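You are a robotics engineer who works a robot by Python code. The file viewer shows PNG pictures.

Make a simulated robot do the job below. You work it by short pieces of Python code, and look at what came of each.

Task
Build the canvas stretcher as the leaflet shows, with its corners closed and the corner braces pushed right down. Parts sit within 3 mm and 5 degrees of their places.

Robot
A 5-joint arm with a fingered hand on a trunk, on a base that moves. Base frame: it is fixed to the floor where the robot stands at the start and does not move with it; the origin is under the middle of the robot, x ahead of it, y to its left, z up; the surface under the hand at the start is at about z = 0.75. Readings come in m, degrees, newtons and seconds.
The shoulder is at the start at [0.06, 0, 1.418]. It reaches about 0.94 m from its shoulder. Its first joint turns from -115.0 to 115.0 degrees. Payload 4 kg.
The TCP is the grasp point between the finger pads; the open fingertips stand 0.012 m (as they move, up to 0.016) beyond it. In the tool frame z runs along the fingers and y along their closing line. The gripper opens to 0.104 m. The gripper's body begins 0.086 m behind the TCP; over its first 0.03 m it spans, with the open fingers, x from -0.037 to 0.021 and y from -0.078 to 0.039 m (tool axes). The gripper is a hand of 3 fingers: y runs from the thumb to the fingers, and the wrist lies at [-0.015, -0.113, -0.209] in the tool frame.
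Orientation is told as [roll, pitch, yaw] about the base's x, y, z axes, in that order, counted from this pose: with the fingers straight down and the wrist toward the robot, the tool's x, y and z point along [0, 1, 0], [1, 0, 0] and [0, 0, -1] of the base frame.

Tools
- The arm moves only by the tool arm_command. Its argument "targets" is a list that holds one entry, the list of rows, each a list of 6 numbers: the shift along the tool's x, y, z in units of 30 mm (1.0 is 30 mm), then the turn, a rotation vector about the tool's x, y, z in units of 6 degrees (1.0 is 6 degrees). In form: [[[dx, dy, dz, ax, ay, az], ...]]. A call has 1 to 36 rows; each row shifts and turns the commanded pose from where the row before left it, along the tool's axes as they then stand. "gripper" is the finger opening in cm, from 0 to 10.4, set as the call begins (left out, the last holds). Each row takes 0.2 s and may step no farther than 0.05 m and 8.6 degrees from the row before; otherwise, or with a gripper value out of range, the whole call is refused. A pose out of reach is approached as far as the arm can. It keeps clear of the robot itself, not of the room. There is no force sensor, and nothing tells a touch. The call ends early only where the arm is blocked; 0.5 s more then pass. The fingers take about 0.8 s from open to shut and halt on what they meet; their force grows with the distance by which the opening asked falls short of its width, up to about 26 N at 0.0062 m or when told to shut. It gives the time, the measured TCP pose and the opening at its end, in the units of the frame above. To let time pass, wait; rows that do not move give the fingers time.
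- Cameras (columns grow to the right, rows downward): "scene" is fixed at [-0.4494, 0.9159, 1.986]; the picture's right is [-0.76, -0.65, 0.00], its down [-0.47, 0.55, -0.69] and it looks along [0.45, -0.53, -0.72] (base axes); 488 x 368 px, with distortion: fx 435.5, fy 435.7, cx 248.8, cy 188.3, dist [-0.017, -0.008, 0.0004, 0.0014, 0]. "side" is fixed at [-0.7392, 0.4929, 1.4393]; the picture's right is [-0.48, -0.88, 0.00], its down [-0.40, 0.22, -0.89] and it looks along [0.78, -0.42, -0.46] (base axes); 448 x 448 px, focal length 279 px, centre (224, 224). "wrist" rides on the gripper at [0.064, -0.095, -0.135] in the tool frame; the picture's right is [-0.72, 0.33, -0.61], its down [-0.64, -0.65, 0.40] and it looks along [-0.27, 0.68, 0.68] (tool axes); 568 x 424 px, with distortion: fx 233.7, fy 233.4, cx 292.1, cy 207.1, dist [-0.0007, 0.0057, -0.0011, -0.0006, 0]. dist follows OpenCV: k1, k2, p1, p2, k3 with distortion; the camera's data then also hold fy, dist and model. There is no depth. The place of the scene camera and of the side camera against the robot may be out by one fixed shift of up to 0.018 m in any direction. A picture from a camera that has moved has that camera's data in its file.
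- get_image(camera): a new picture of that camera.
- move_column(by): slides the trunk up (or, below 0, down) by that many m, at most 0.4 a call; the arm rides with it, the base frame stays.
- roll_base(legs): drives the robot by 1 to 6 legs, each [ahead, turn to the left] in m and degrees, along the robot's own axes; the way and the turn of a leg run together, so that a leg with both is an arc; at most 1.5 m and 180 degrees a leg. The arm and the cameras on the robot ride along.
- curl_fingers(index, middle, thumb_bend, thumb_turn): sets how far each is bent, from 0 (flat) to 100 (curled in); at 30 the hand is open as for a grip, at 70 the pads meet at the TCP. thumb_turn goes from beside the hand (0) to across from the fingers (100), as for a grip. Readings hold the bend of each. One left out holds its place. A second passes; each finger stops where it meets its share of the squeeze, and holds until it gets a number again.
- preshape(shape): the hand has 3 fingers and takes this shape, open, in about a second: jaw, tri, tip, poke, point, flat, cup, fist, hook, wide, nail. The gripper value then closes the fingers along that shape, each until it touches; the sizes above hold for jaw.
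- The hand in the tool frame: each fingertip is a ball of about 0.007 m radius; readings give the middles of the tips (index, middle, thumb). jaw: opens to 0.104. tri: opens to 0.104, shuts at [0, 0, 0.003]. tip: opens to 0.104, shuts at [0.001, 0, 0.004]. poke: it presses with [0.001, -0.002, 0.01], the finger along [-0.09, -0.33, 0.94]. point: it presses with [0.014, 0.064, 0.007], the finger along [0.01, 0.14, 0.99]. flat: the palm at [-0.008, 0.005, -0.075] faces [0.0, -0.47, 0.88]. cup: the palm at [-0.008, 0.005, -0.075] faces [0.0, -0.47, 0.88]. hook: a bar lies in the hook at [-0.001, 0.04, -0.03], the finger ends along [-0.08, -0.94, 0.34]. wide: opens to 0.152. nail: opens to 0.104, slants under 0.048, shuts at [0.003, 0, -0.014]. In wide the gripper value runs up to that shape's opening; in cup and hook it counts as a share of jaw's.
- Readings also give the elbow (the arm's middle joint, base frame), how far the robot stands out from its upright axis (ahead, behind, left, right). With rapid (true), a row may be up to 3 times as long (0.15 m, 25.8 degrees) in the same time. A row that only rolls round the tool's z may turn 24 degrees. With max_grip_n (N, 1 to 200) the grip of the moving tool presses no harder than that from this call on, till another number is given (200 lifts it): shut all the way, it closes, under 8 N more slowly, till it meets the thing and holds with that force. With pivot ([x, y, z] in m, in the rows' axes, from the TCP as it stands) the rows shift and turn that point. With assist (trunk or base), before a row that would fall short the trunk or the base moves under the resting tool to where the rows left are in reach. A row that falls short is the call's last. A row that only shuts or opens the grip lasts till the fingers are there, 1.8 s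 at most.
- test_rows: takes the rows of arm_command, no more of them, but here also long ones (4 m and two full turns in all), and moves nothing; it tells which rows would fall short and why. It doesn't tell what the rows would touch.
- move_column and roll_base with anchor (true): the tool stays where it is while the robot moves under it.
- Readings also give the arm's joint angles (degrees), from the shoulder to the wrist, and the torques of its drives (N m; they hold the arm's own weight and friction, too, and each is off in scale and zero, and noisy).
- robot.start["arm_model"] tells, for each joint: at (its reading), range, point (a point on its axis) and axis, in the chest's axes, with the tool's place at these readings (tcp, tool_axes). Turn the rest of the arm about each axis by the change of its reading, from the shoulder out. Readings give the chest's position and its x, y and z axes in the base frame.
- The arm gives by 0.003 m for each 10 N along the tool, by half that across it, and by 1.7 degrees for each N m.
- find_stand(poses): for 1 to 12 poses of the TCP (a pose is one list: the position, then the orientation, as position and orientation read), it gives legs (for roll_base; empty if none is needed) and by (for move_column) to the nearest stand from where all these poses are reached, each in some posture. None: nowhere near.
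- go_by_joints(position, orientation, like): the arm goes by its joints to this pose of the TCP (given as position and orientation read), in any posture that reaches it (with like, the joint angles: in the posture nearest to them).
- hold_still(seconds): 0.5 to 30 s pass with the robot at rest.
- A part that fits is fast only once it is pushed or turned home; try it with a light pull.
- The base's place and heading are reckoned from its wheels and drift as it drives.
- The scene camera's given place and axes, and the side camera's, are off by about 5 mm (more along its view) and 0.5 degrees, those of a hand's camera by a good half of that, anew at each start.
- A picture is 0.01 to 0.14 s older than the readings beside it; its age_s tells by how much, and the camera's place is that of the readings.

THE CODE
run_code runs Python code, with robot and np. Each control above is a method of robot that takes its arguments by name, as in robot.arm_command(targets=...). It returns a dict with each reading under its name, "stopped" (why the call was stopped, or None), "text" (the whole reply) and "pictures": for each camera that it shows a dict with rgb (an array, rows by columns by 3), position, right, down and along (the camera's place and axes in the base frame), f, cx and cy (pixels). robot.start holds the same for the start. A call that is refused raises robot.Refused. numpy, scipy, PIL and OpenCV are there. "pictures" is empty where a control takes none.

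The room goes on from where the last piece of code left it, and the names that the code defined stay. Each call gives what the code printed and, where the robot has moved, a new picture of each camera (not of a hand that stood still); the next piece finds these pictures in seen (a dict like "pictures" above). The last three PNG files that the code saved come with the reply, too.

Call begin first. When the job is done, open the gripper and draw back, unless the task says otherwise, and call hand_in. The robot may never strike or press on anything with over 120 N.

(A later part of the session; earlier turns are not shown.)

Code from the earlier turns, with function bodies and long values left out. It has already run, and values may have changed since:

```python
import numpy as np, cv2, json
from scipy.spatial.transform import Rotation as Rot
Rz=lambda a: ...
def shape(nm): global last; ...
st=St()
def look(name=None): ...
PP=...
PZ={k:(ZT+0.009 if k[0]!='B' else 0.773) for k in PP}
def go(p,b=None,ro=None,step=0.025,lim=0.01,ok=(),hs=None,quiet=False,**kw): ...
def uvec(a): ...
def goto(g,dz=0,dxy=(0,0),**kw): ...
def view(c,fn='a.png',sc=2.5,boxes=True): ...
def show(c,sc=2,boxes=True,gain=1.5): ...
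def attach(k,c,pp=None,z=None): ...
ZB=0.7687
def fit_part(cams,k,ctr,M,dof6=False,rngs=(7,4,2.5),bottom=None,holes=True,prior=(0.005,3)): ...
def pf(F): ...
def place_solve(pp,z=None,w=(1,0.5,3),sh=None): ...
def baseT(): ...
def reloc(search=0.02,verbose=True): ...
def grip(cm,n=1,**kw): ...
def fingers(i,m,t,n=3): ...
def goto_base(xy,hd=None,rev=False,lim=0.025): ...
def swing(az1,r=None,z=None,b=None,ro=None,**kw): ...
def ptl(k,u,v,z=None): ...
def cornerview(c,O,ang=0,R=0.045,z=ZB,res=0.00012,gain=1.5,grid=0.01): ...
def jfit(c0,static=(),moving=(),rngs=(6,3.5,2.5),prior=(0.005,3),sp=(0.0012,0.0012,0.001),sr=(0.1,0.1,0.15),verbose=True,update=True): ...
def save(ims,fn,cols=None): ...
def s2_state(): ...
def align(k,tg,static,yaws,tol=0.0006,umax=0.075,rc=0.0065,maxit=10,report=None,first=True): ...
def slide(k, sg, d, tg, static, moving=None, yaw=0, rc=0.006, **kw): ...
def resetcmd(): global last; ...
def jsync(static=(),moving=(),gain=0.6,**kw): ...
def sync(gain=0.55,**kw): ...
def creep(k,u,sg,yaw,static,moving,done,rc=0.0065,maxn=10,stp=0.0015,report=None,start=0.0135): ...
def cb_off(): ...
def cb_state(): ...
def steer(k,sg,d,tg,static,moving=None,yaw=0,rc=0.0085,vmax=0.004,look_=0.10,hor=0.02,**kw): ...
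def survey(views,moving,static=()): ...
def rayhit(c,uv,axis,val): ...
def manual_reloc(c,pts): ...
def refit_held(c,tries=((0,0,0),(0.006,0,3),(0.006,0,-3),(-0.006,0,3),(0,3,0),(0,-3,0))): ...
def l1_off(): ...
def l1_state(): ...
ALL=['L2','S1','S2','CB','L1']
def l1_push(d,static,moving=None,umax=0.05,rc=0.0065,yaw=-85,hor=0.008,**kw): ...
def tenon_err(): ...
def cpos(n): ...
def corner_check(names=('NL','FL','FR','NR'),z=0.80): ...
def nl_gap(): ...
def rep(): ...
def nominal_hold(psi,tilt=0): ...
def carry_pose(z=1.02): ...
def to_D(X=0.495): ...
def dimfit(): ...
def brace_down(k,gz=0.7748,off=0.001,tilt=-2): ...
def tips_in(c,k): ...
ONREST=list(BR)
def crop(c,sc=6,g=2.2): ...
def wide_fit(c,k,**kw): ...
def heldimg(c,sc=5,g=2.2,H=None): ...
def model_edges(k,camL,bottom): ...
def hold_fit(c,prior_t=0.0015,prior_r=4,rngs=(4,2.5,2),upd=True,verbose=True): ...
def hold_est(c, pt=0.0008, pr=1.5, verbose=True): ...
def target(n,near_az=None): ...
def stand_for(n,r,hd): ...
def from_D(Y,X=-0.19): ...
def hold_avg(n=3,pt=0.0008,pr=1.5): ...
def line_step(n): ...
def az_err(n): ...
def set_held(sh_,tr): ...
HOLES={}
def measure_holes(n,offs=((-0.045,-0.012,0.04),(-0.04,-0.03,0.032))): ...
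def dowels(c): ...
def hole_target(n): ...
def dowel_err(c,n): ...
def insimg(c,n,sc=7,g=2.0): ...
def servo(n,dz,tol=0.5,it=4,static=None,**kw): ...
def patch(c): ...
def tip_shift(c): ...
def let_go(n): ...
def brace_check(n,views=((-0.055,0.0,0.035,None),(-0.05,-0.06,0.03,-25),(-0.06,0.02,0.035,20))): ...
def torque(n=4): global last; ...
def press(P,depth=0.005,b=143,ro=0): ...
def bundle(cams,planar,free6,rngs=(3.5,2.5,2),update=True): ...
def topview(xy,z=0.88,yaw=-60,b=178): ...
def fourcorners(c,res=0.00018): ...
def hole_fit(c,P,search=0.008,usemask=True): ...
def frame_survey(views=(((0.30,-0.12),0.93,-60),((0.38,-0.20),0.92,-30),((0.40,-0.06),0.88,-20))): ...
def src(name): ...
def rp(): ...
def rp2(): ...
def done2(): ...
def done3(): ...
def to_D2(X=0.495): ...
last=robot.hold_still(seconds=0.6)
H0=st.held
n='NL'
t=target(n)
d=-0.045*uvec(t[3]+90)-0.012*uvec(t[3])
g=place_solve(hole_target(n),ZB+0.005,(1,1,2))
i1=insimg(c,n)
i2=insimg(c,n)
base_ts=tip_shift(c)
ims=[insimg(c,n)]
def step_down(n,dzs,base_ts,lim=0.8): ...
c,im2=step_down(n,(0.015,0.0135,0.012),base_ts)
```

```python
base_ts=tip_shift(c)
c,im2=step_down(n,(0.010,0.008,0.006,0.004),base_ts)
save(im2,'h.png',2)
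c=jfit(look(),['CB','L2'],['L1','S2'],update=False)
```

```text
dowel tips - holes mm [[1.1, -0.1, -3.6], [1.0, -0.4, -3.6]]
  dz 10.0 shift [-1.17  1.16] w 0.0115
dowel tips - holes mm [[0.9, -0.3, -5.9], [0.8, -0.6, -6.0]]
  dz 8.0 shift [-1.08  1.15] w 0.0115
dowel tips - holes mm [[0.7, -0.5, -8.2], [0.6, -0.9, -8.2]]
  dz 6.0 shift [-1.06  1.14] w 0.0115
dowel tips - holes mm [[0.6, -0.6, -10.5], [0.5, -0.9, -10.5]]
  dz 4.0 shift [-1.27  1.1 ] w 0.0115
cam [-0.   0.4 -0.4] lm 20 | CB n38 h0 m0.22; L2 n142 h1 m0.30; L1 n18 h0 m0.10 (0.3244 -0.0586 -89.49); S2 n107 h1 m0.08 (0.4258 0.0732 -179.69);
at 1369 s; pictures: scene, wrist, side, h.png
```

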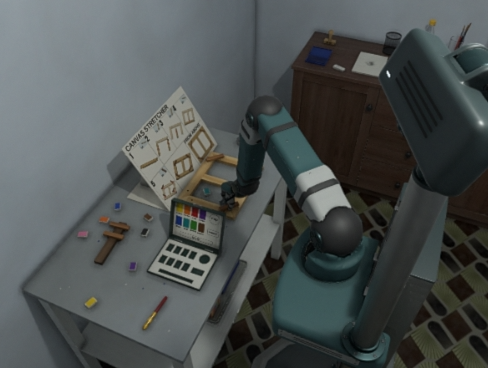

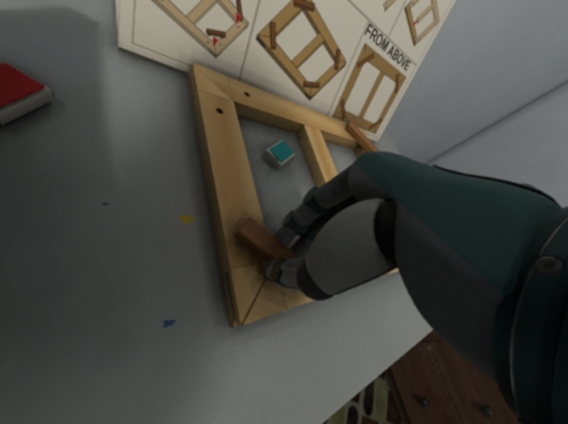

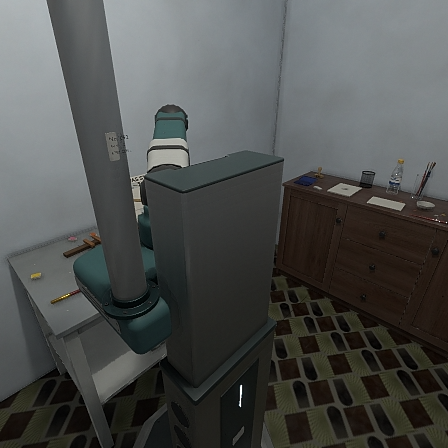

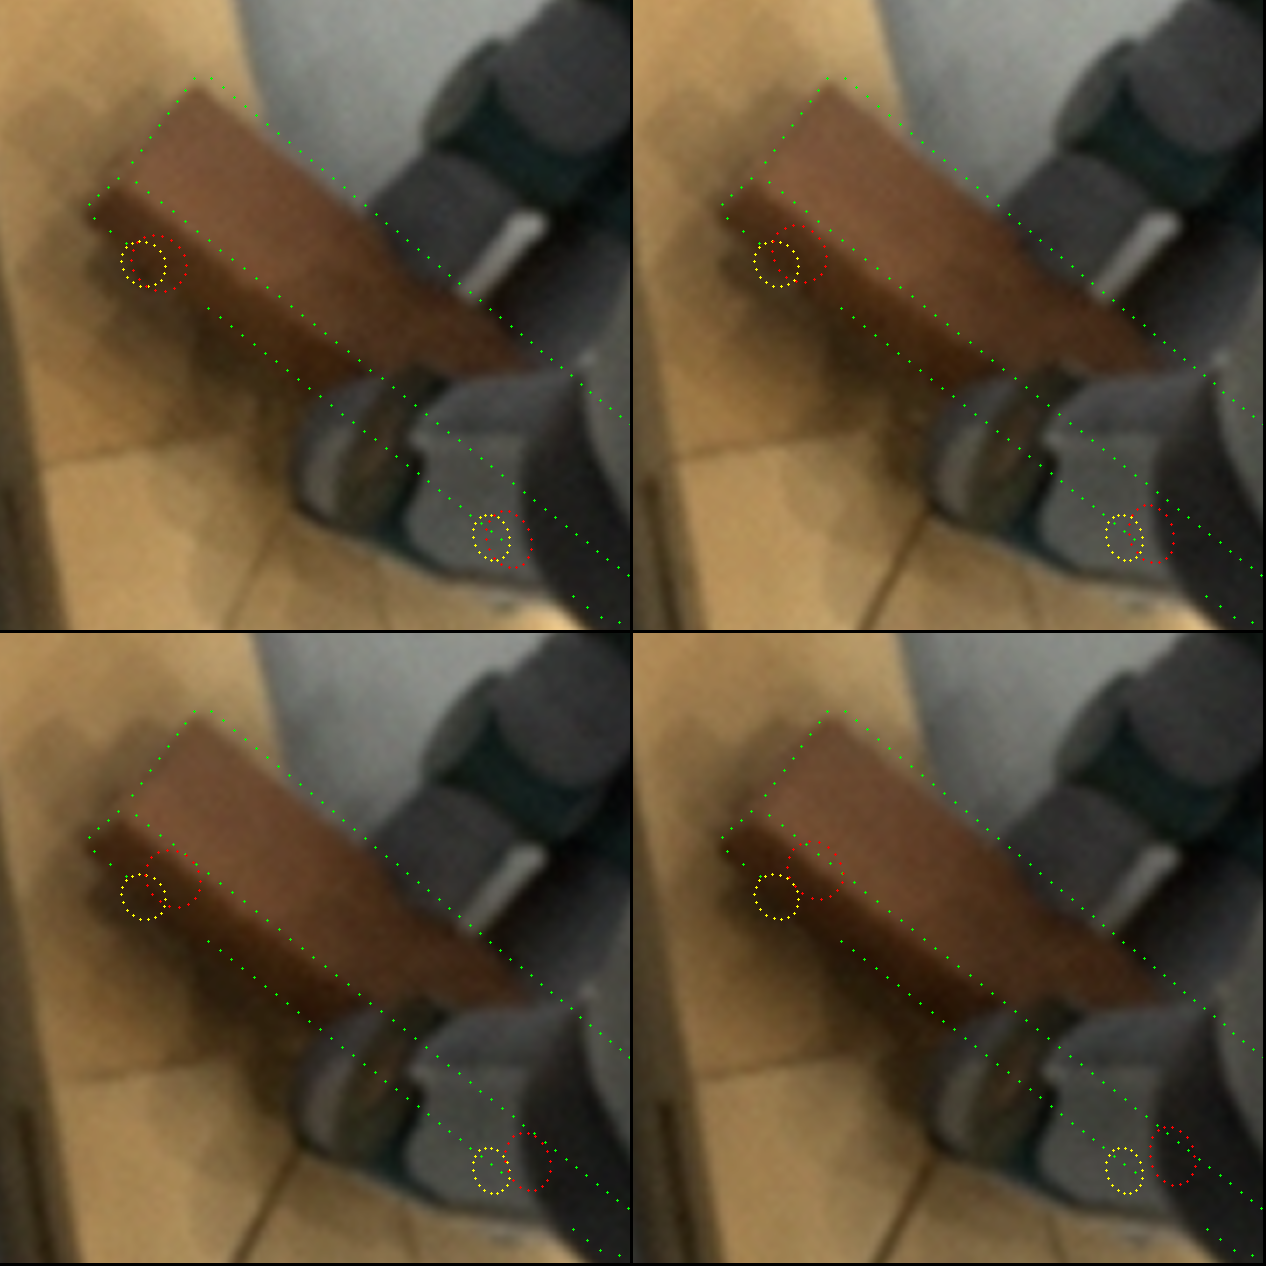

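```python
c=jsync(['CB','L2'],verbose=False,gain=0.0) if False else jfit(look(),['CB','L2'],verbose=True,update=False)
im=show(c,6,False,2.0)
save([im[200*6:340*6,190*6:330*6],cornerview(c,(0.335,0.06),R=0.05,res=0.00012)],'h.png',2)
F=fit_part(c,'S2',ptl('S2',0,0,PZ['S2']),Rz(PP['S2'][2]),True,rngs=(4,2.5,2)); pf(F)
```

```text
cam [-0.   0.5 -0.3] lm 20 | CB n38 h0 m0.23; L2 n142 h1 m0.27;
S2 [0.4229 0.0766 0.7646] ang 179.49 tilt [ 1.64 -3.5 ] n 146 1 med 0.19 sd [0.25 0.27 0.47 0.29 0.32 0.17]
at 1369 s; pictures: h.png
```

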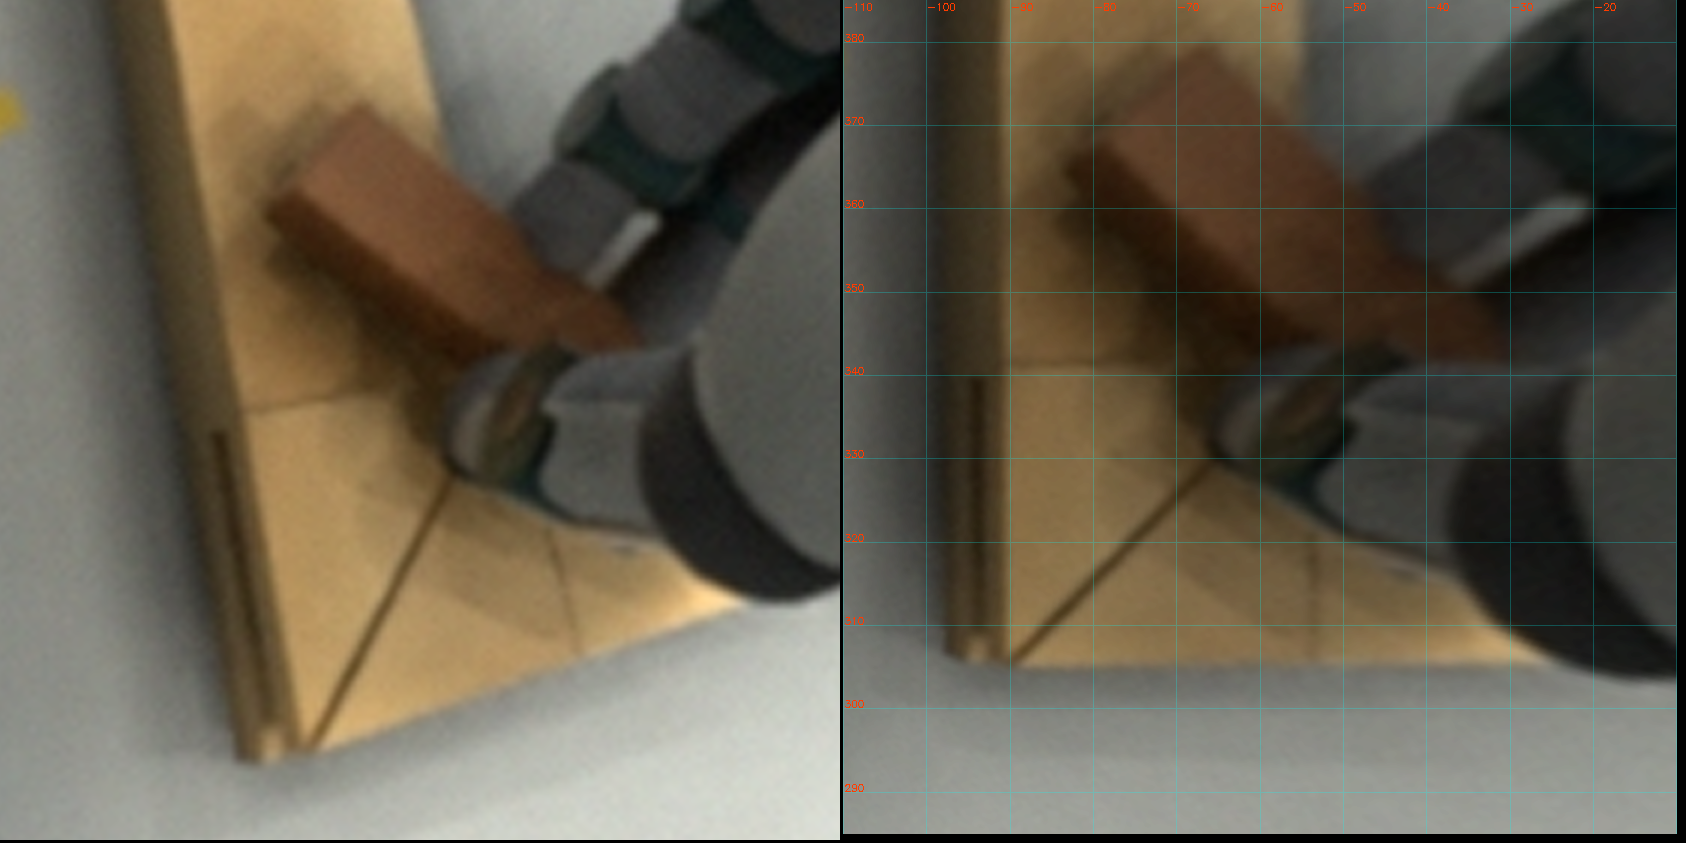

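```python
c=jsync(['CB','L2'],gain=0.4,verbose=False)
for dz in(0.002,0.0005):
    g=place_solve(hole_target(n),ZB+0.005+dz,(1,1,2)); goto(g,0,(0.0002,-0.0005),step=0.002,lim=-0.03,quiet=True)
    c=jsync(['CB','L2'],gain=0.4,verbose=False); e=dowel_err(c,n); print(tip_shift(c),last['gripper_width'])
i1=insimg(c,n)
let_go(n)
c=jsync(['CB','L2'],['S2','L1'],update=False)
im=show(c,6,False,2.0)
save([i1,im[180*6:340*6,170*6:330*6]],'h.png',2)
```

```text
dowel tips - holes mm [[0.8, -0.1, -10.4], [0.6, -0.4, -10.5]]
[-0.98  1.26] 0.0115
dowel tips - holes mm [[0.0, -0.5, -12.6], [-0.2, -0.8, -12.6]]
[-1.26  0.75] 0.0115
cam [-1.4  0.8  0.6] lm 24 | CB n37 h0 m0.22; L2 n141 h1 m0.30; S2 n110 h1 m0.10 (0.4255 0.0733 -179.73); L1 n24 h0 m0.07 (0.3251 -0.0583 -89.11);
at 1373 s; pictures: scene, wrist, side, h.png
```

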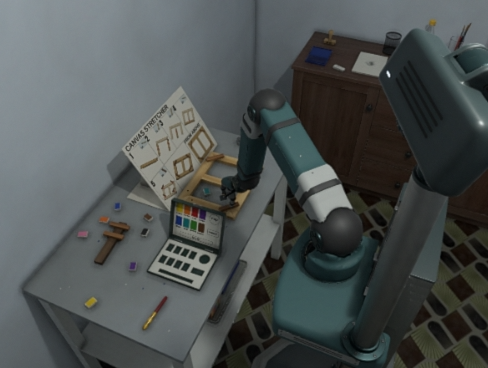

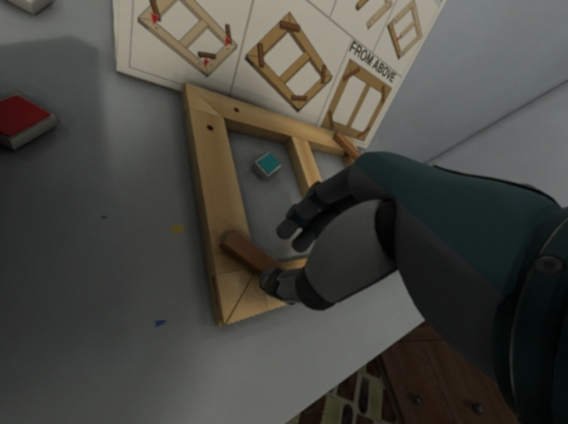

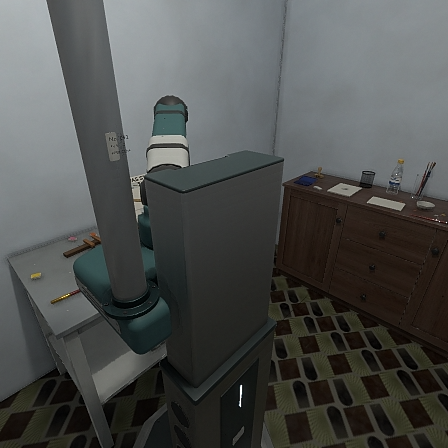

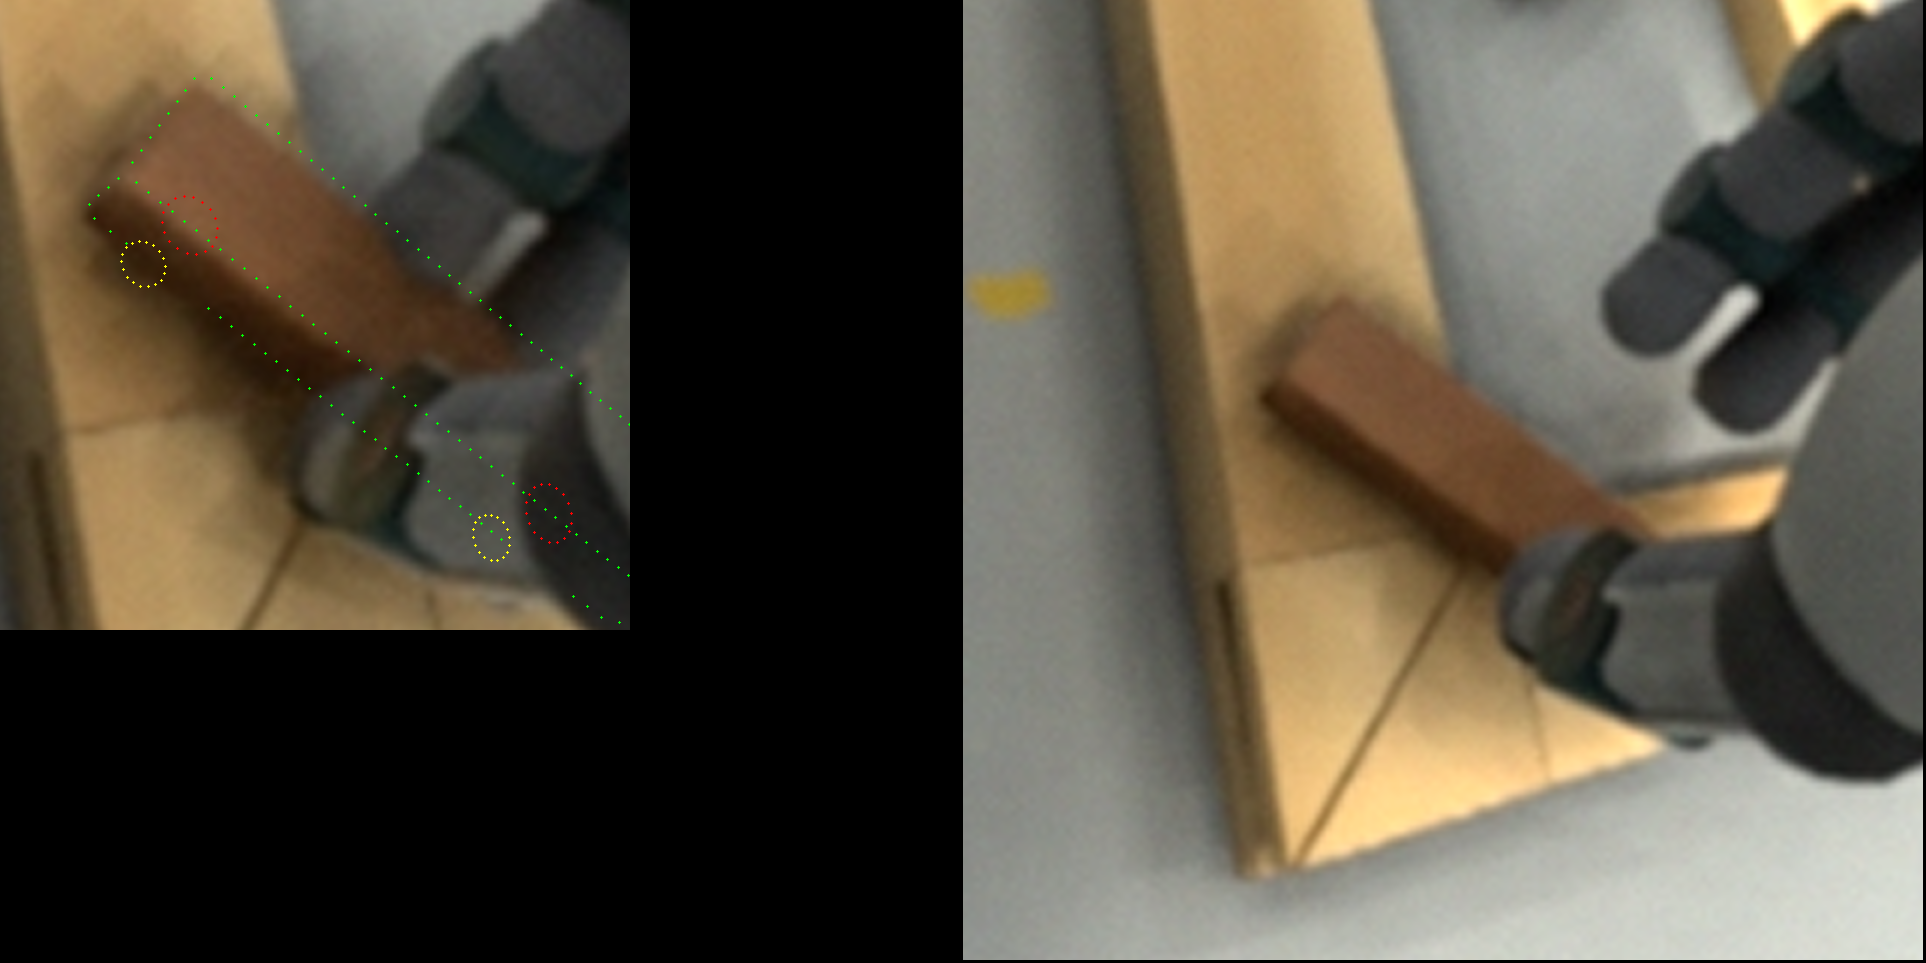

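```python
F,ims,cs=brace_check(n,views=((-0.055,0.0,0.035,None),(-0.06,-0.05,0.03,-20),(-0.06,0.02,0.035,20),(-0.09,-0.02,0.04,0)))
out,cs2=bundle(cs,ALL,['B1'],update=False)
save(ims,'h.png',2)
```

```text
B1 [0.342  0.0526 0.7745] ang 46.72 tilt [0.09 1.51] n 531 0 med 0.19 sd [0.05 0.05 0.06 0.28 0.17 0.11]
  gap under end +1: 0.89 mm
  gap under end -1: 0.80 mm
B1 [0.3419 0.0532 0.7745] ang 46.48 gaps mm [0.9, 0.81] roll 1.5
at 1379 s; pictures: scene, wrist, side, h.png
```

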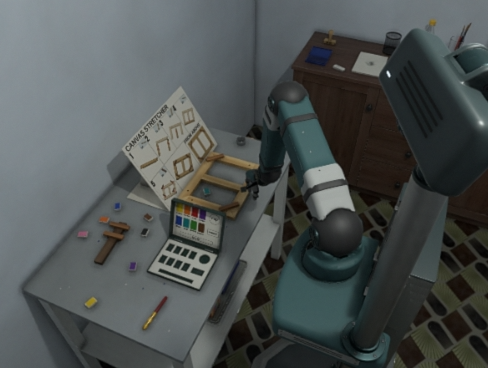

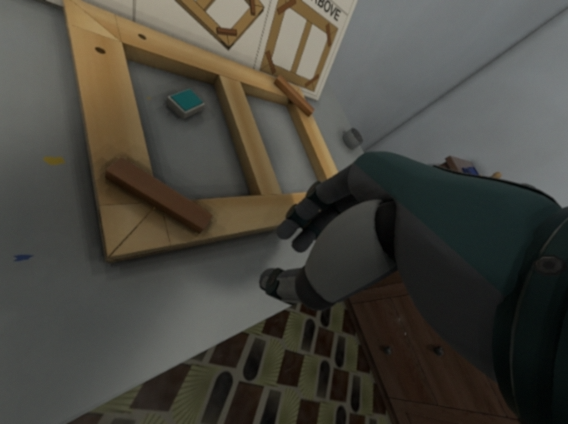

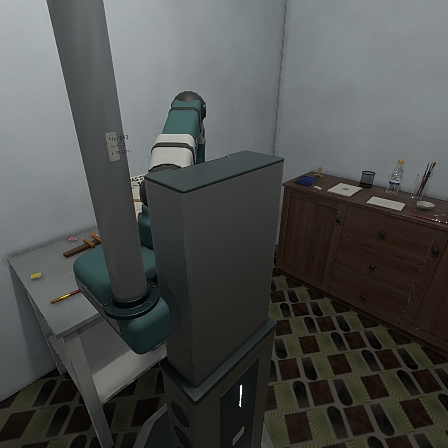

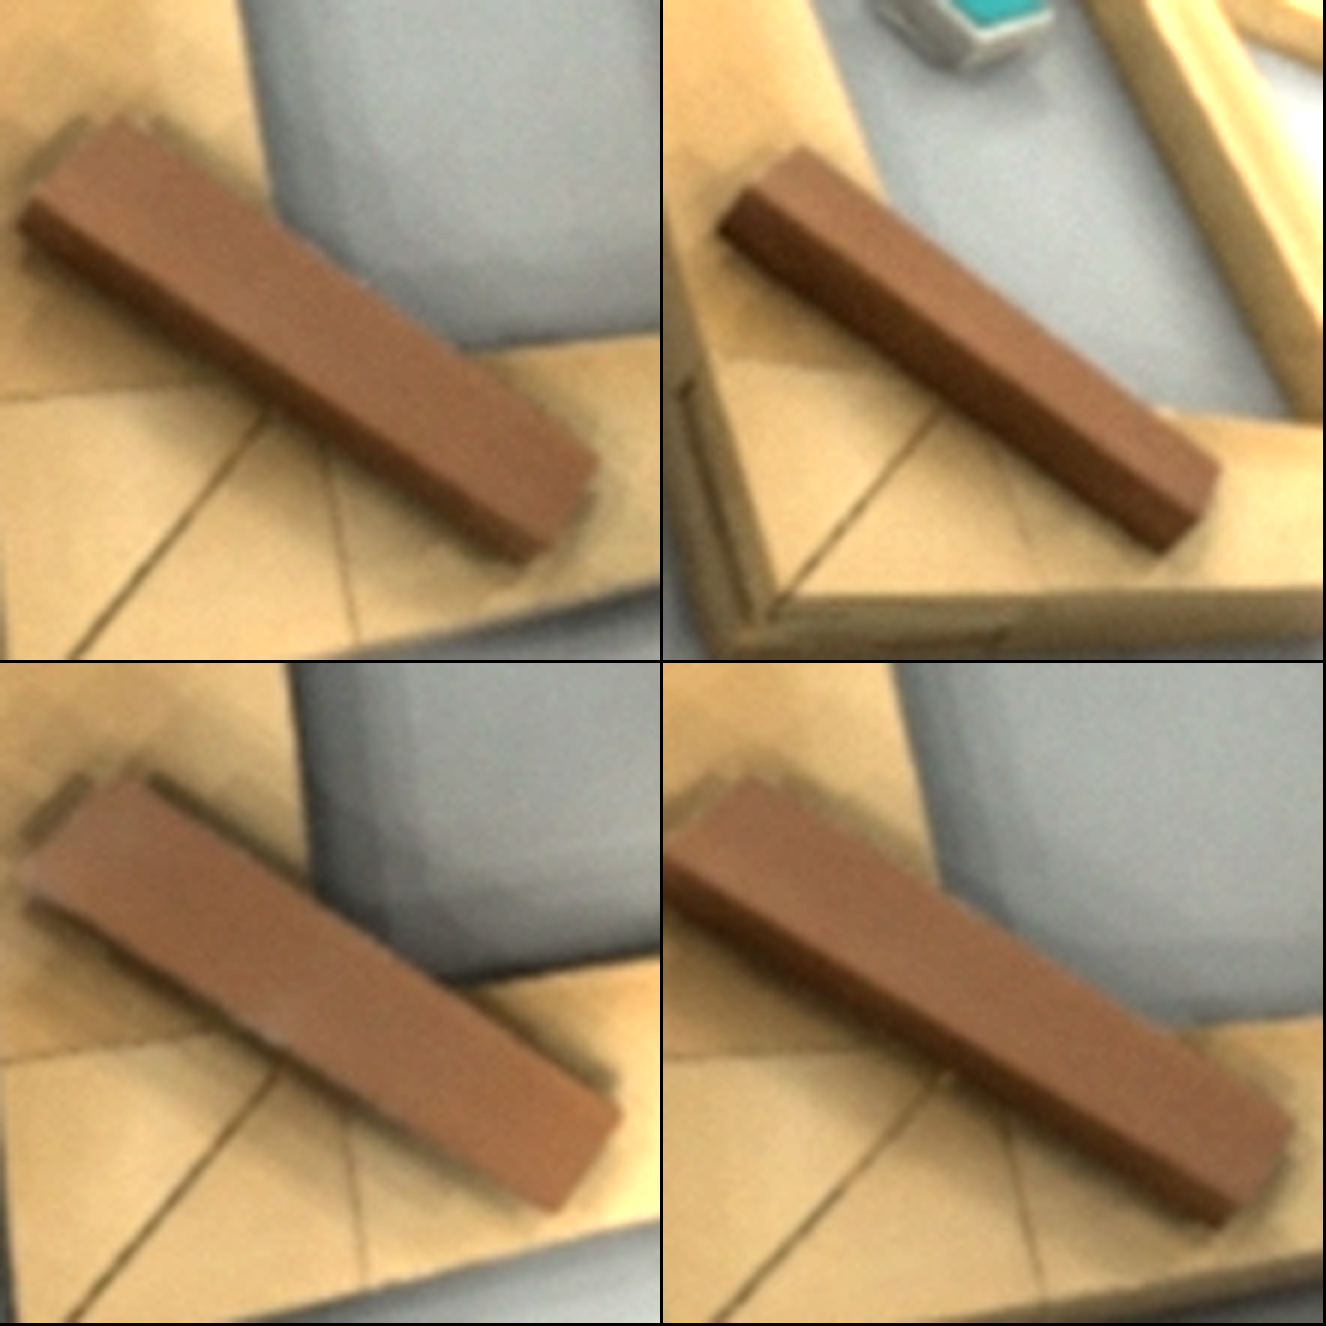

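```python
PP['B1']=[0.3419,0.053,46.5]
fingers(46,15,100)
go(st.cmd[0]+[0,0,0.04],quiet=True)
cams=frame_survey((((0.30,-0.10),0.90,-60),((0.27,-0.16),0.90,-45),((0.40,-0.02),0.88,-50)))
save([show(cams[0],2)],'v.png')
```

```text
[46.0, 17.0, 100.0, 94.0] [[0.0062, 0.0378, 0.0038], [-0.0109, 0.0821, -0.0022], [-0.004, 0.0234, -0.0168]] [0.0258 0.0477 0.0007]
L2 [ 0.529  -0.0576 90.6167] +- [0.2  0.05 0.  ] 2
S1 [ 0.4285 -0.1903  0.5393] +- [0.25 0.16 0.1 ] 2
S2 [   0.4258    0.0733 -179.7332] +- [0. 0. 0.] 1
CB [ 0.4259 -0.0586  0.4506] +- [0.17 0.1  0.03] 2
L1 [  0.325   -0.0587 -89.3764] +- [0.24 0.79 0.05] 3
S1 rel: to go -0.1 mm; outward offset far -0.3 near -0.6 mm; ang -0.08
S2 rel: to go -0.2 mm; outward offset far -0.6 near 0.6 mm; ang -0.35
CB rel: to go 1.2 mm; left of line far -0.2 near 0.4 mm; ang -0.17
L1 rel: to go left 0.1 right 0.0 mm; left of line 1.1 mm; ang 0.01
FL L2 S2 holes [0.528  0.0364] [0.4892 0.0739] d [ 38.34 -37.92] dist 53.92
FL L2 S2 holes [0.5283 0.0363] [0.4898 0.0737] d [ 38.13 -37.78] dist 53.68
NR L1 S1 holes [ 0.3259 -0.1538] [ 0.3648 -0.191 ] d [-38.5   37.56] dist 53.78
at 1389 s; pictures: scene, wrist, side, v.png
```

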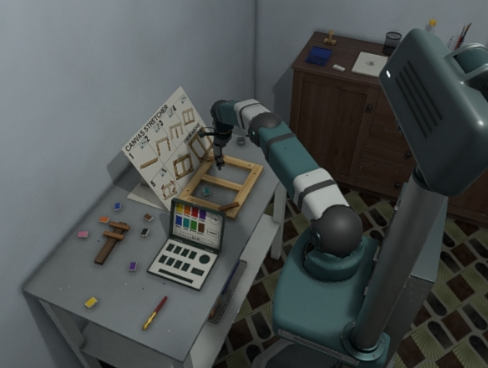

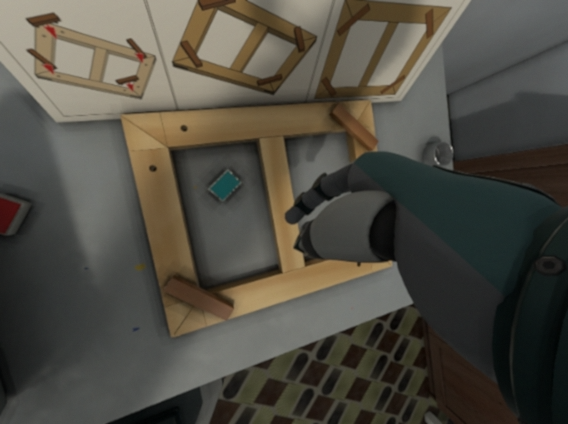

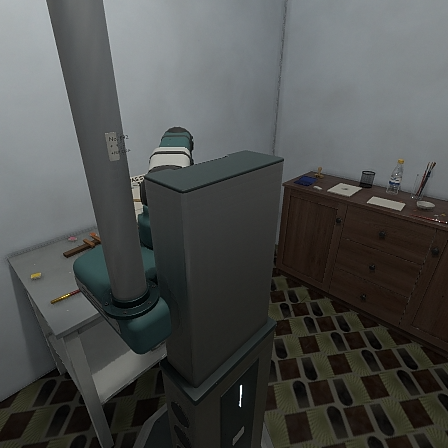

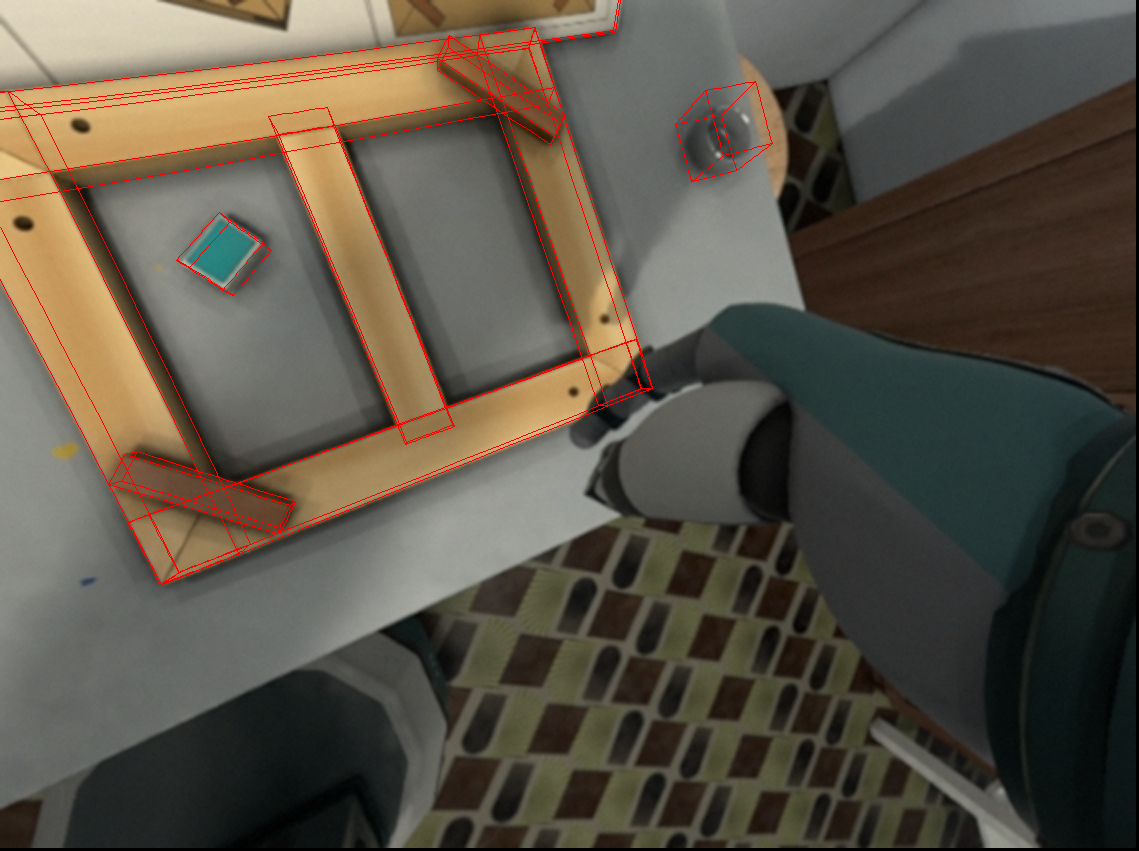

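```python
PP['L1']=[0.3249,-0.0597,-89.375]
def reloc2(s=0.045):
    for sr in(s,0.02,0.012):
        c=reloc(sr)
        if c['n']>=8 and c.get('rms',9)<0.5: break
    resetcmd()
    if c['n']<8: view(c); raise RuntimeError('reloc')
    return c
def to_D(X=0.495):
    goto_base((-0.19,1.0),0,False); resetcmd(); swing(-85,0.47,1.02,150,0,quiet=True)
    goto_base((0.33,1.0),0,False); c=reloc2(); return to_D2(X)
shape('jaw'); st.tips=None; grip(2.4)
carry_pose()
b,h=baseT(); print(b,h)
goto_base((-0.19,b[1]),None,True); resetcmd()
c=to_D()
k='B2'
c,g=brace_down(k,gz=0.7746,tilt=0.5)
im=show(c,5,False,2.2)
save([im[180*5:310*5,200*5:340*5]],'h.png')
```

```text
[-0.1479  0.3872] 0.15738507995269302
plan [[-0.042, 0.0]] ({}, array([-0.19 ,  0.387]), np.float64(0.2))
base [-0.19   0.387] 0.2
reset None [-0.1 -0.3 -0.2] [0. 0. 0.]
plan [[0.0, 89.777], [0.613, 0.0], [0.0, -89.934]] ({}, array([-0.19,  1.  ]), np.float64(-0.0))
base [-0.19   0.387] 90.4
base [-0.194  1.006] 90.1
base [-0.194  1.006] -2.5
reset None [-0.1  1.8 -0.8] [0. 0. 0.]
plan [[0.0, 1.739], [0.525, 0.0], [0.0, 0.659]] ({}, array([0.33, 1.  ]), np.float64(0.0))
base [-0.195  1.006] -0.7
base [0.314 0.992] -1.9
base [0.315 0.992] 0.1
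reloc [15.5 26.6 -2.5] [-2.92  1.12  0.72] 4 2.87
reloc failed 0
reloc [ -4.1 -13.5   1.5] [-0.02  0.05 -0.08] 12 0.16
reloc [ 0.2 -0.2  1.6] [ 0.05  0.08 -0.05] 24 0.13
reset None [-0.1  0.   0. ] [0. 0. 0.]
[0.3218 1.0035] 0.5785257403745234
({'base-wall': 0.046}, array([0.495, 1.005]), np.float64(0.6))
base [0.498 1.005] 0.6
reloc [-2.   0.1 -0.8] [0.04 0.03 0.09] 8 0.09
reloc [-0.1  0.1 -0.8] [ 0.04  0.02 -0.  ] 8 0.11
reset None [-0.4 -0.1 -0.1] [-0.01  0.1   0.01]
(array([0.4974, 1.0053]), np.float64(0.6727045614493807))
psi -1.3 lean 1.0 [83.0638 77.8516  0.     68.7444  0.     -3.1009  1.622 ]
cam [ 1.2 -0.7  0.2] lm 4 | B3 n44 h0 m0.19; B2 n58 h0 m0.11 (0.6602 0.3361 6.09);
cam [ 1.1 -0.6  0.2] lm 4 | B3 n36 h0 m0.27; B2 n58 h0 m0.12;
cam [1.1 0.2 0.6] lm 4 | B3 n36 h0 m0.38; B2 n58 h0 m0.17;
[ 0.6 -1.4 -0.3]
cam [ 1.1 -1.1  0.6] lm 4 | B3 n36 h0 m0.28; B2 n40 h0 m0.16;
[-0.2 -0.8  0.4]
at [0.6622 0.3363 0.7782] b 143.5 ro 1.8 err mm [-1.3  2.1 -0. ] deg [-0.   0.1  0.2] w 0.025 {'rest': (-0.0006, 'mtip'), 'B3': (0.0019, 'mdip'), 'B2': (0.0038, 'ttip')}
cam [2.3 0.3 0.5] lm 4 | B3 n36 h0 m0.31; B2 n38 h0 m0.14;
[ 0.  -0.2  0.7]
tips in brace [[8.2, -19.4, 2.2], [-9.1, -19.9, 1.8], [1.6, 19.8, 3.3]] [61.0, 61.0, 60.0, 100.0]
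at 1439 s; pictures: scene, wrist, side, h.png
```

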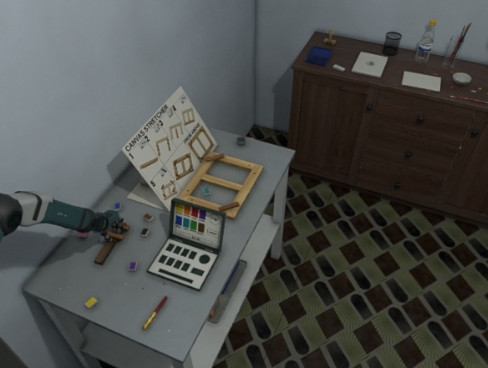

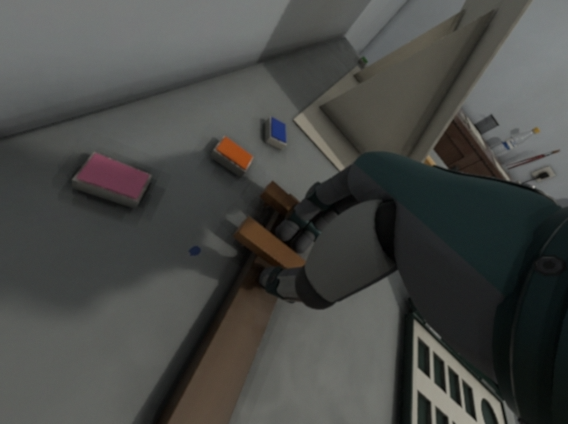

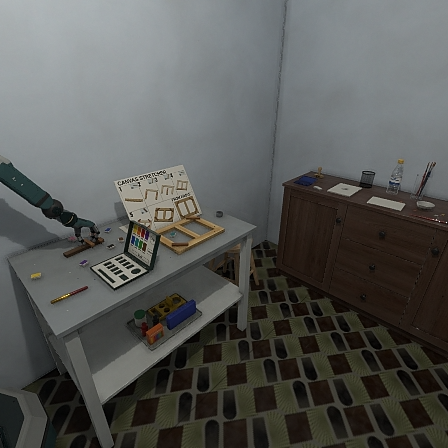

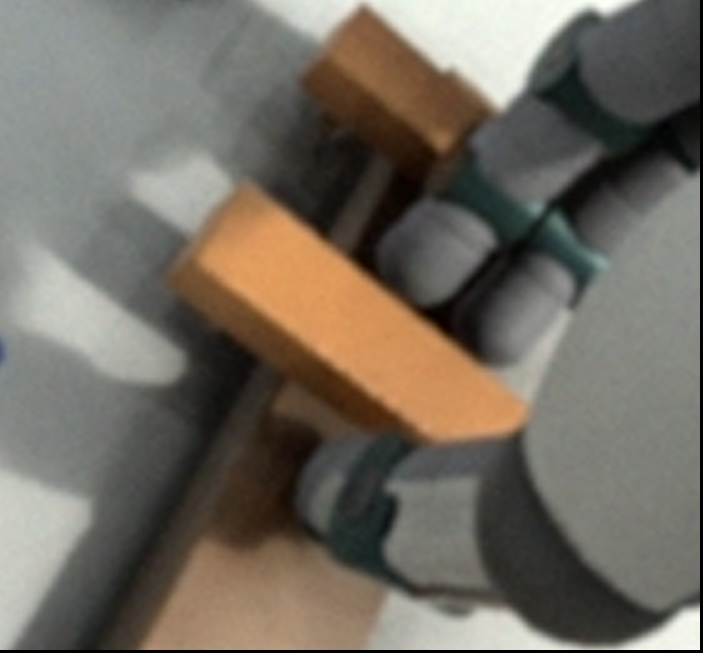

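```python
def take(k):
    global H0,last
    others=[b for b in ONREST if b!=k]
    r=grip(0.5,max_grip_n=10); last=robot.hold_still(seconds=0.6); print(last['gripper_width'],last['bend'])
    c=jsync(others,rngs=(4,2.5,2))
    F=wide_fit(c,k); attach(k,c); H0=st.held; tips_in(c,k)
    print(np.round(H0[1]*1000,2),np.round(Rot.from_matrix(H0[2]).as_euler('xyz',degrees=True),1)); i0=heldimg(c,6)
    ONREST.remove(k); p0=st.cmd[0].copy()
    go(p0+[0,0,0.012],step=0.004,lim=-0.02,quiet=True); c=jsync(others,rngs=(4,2.5,2)); hold_est(c); i1=heldimg(c,6)
    go(p0+[0,0,0.04],step=0.008,lim=-0.02,quiet=True); c=jsync(others,rngs=(4,2.5,2)); hold_est(c); i2=heldimg(c,6)
    go([0.64,0.52,0.84],quiet=True); c=hold_avg(4); i3=heldimg(c,6)
    return [i0,i1,i2,i3]
ims=take('B2'); save(ims,'h.png',2)
```

```text
0.0114 [66.0, 65.0, 66.0, 100.0]
cam [2.1 0.5 0.5] lm 4 | B3 n38 h0 m0.33;
B2 [0.6625 0.3367 0.7727] ang 9.45 tilt [-0. -0.] n 52 0 med 0.15 sd [0.18 0.19 0.01 0.   0.   0.45]
tips in brace [[4.8, -13.5, 2.3], [-12.5, -14.1, 2.3], [-1.0, 13.7, 3.2]] [66.0, 65.0, 66.0, 100.0]
[ 0.02 -0.85  6.1 ] [179.5  -1.   -3.4]
cam [ 1.2 -0.3  0.3] lm 4 | B3 n40 h0 m0.15;
held vs first: shift [-0.15  0.33  0.31] turn [-0.3  1.  -0.9] n 51 med 0.14 sd [0.33 0.43 0.7  0.7  1.36 0.9 ] w 0.0114
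cam [ 0.9 -1.1  0.7] lm 4 | B3 n47 h0 m0.28;
held vs first: shift [-0.54 -0.1   0.22] turn [-0.3  1.2 -0.1] n 52 med 0.09 sd [0.32 0.41 0.66 0.69 1.4  0.89] w 0.0114
held: shift [ 2.25  7.28 13.16] turn [-3.05  0.34 -0.42] scatter [0.04 0.02 0.04] w 0.0102
at 1445 s; pictures: scene, wrist, side, h.png
```

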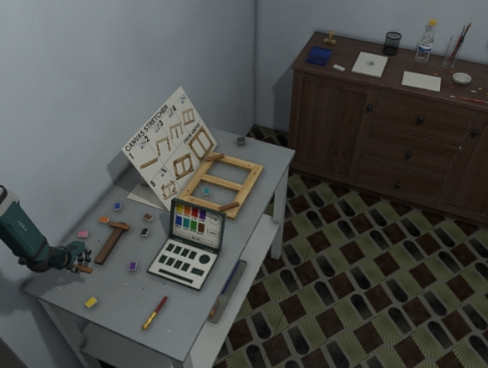

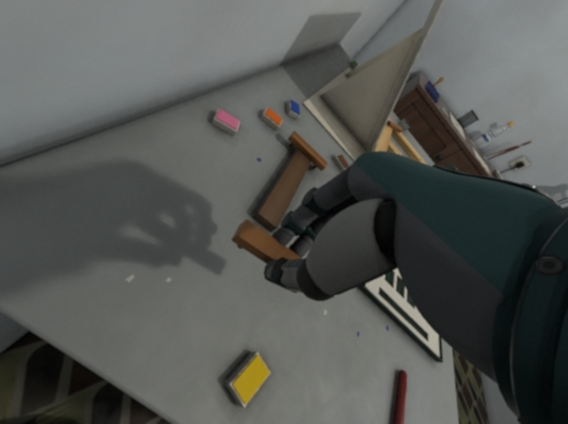

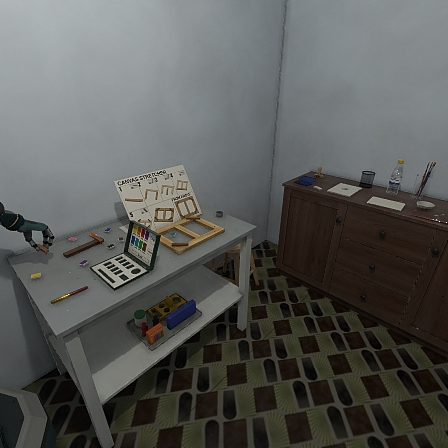

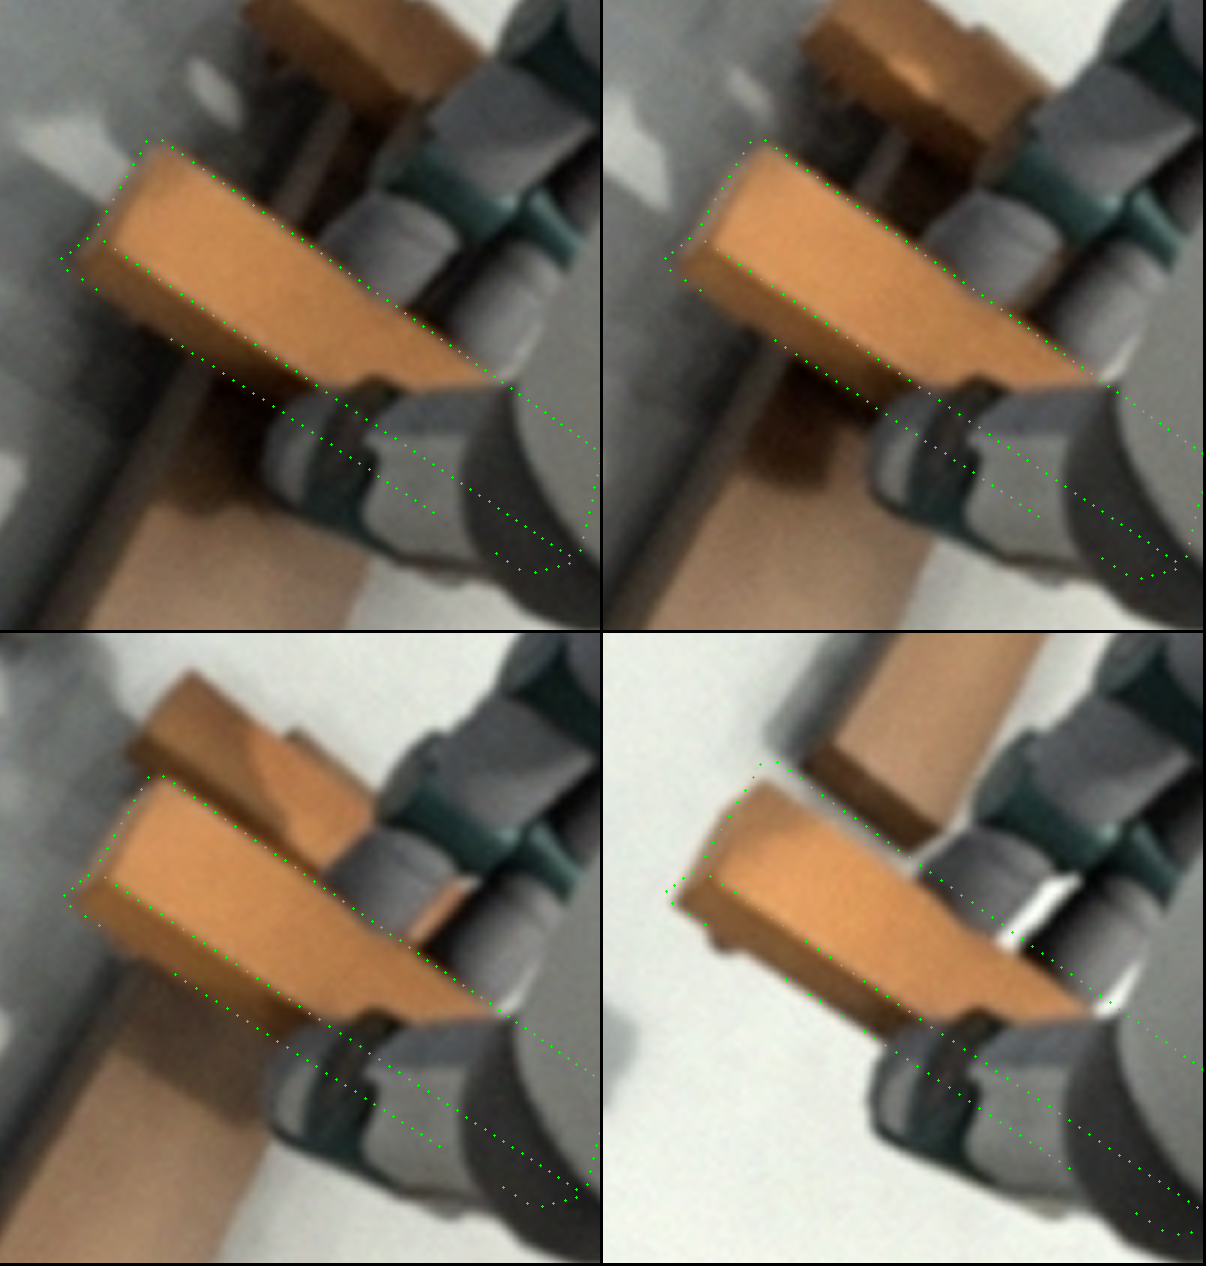

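```python
st.held=H0
go([0.64,0.57,0.84],quiet=True)
c=hold_avg(4); i1=heldimg(c,7); print(last['fingertips'],last['bend'])
last=robot.hold_still(seconds=2); print(last['fingertips'],last['gripper_width'])
go([0.66,0.56,0.83],quiet=True)
c=hold_avg(3); i2=heldimg(c,7); print(last['fingertips'],last['bend'])
save([i1,i2],'h.png',2)
```

```text
held: shift [-0.79 -0.24 -0.14] turn [ 0.75  4.99 -1.11] scatter [0.05 0.06 0.05] w 0.0105
[[0.0069, 0.0131, 0.0033], [-0.0098, 0.0138, 0.0047], [0.0004, -0.0134, 0.0031]] [66.0, 65.0, 66.0, 100.0]
[[0.0069, 0.0131, 0.0033], [-0.0098, 0.0138, 0.0047], [0.0007, -0.0137, 0.0035]] 0.0105
held: shift [-0.48 -0.23 -0.26] turn [ 0.93  4.73 -2.42] scatter [0.02 0.15 0.09] w 0.0105
[[0.0069, 0.0131, 0.0033], [-0.0098, 0.0138, 0.0047], [0.0007, -0.0137, 0.0035]] [66.0, 65.0, 66.0, 100.0]
at 1449 s; pictures: scene, wrist, side, h.png
```

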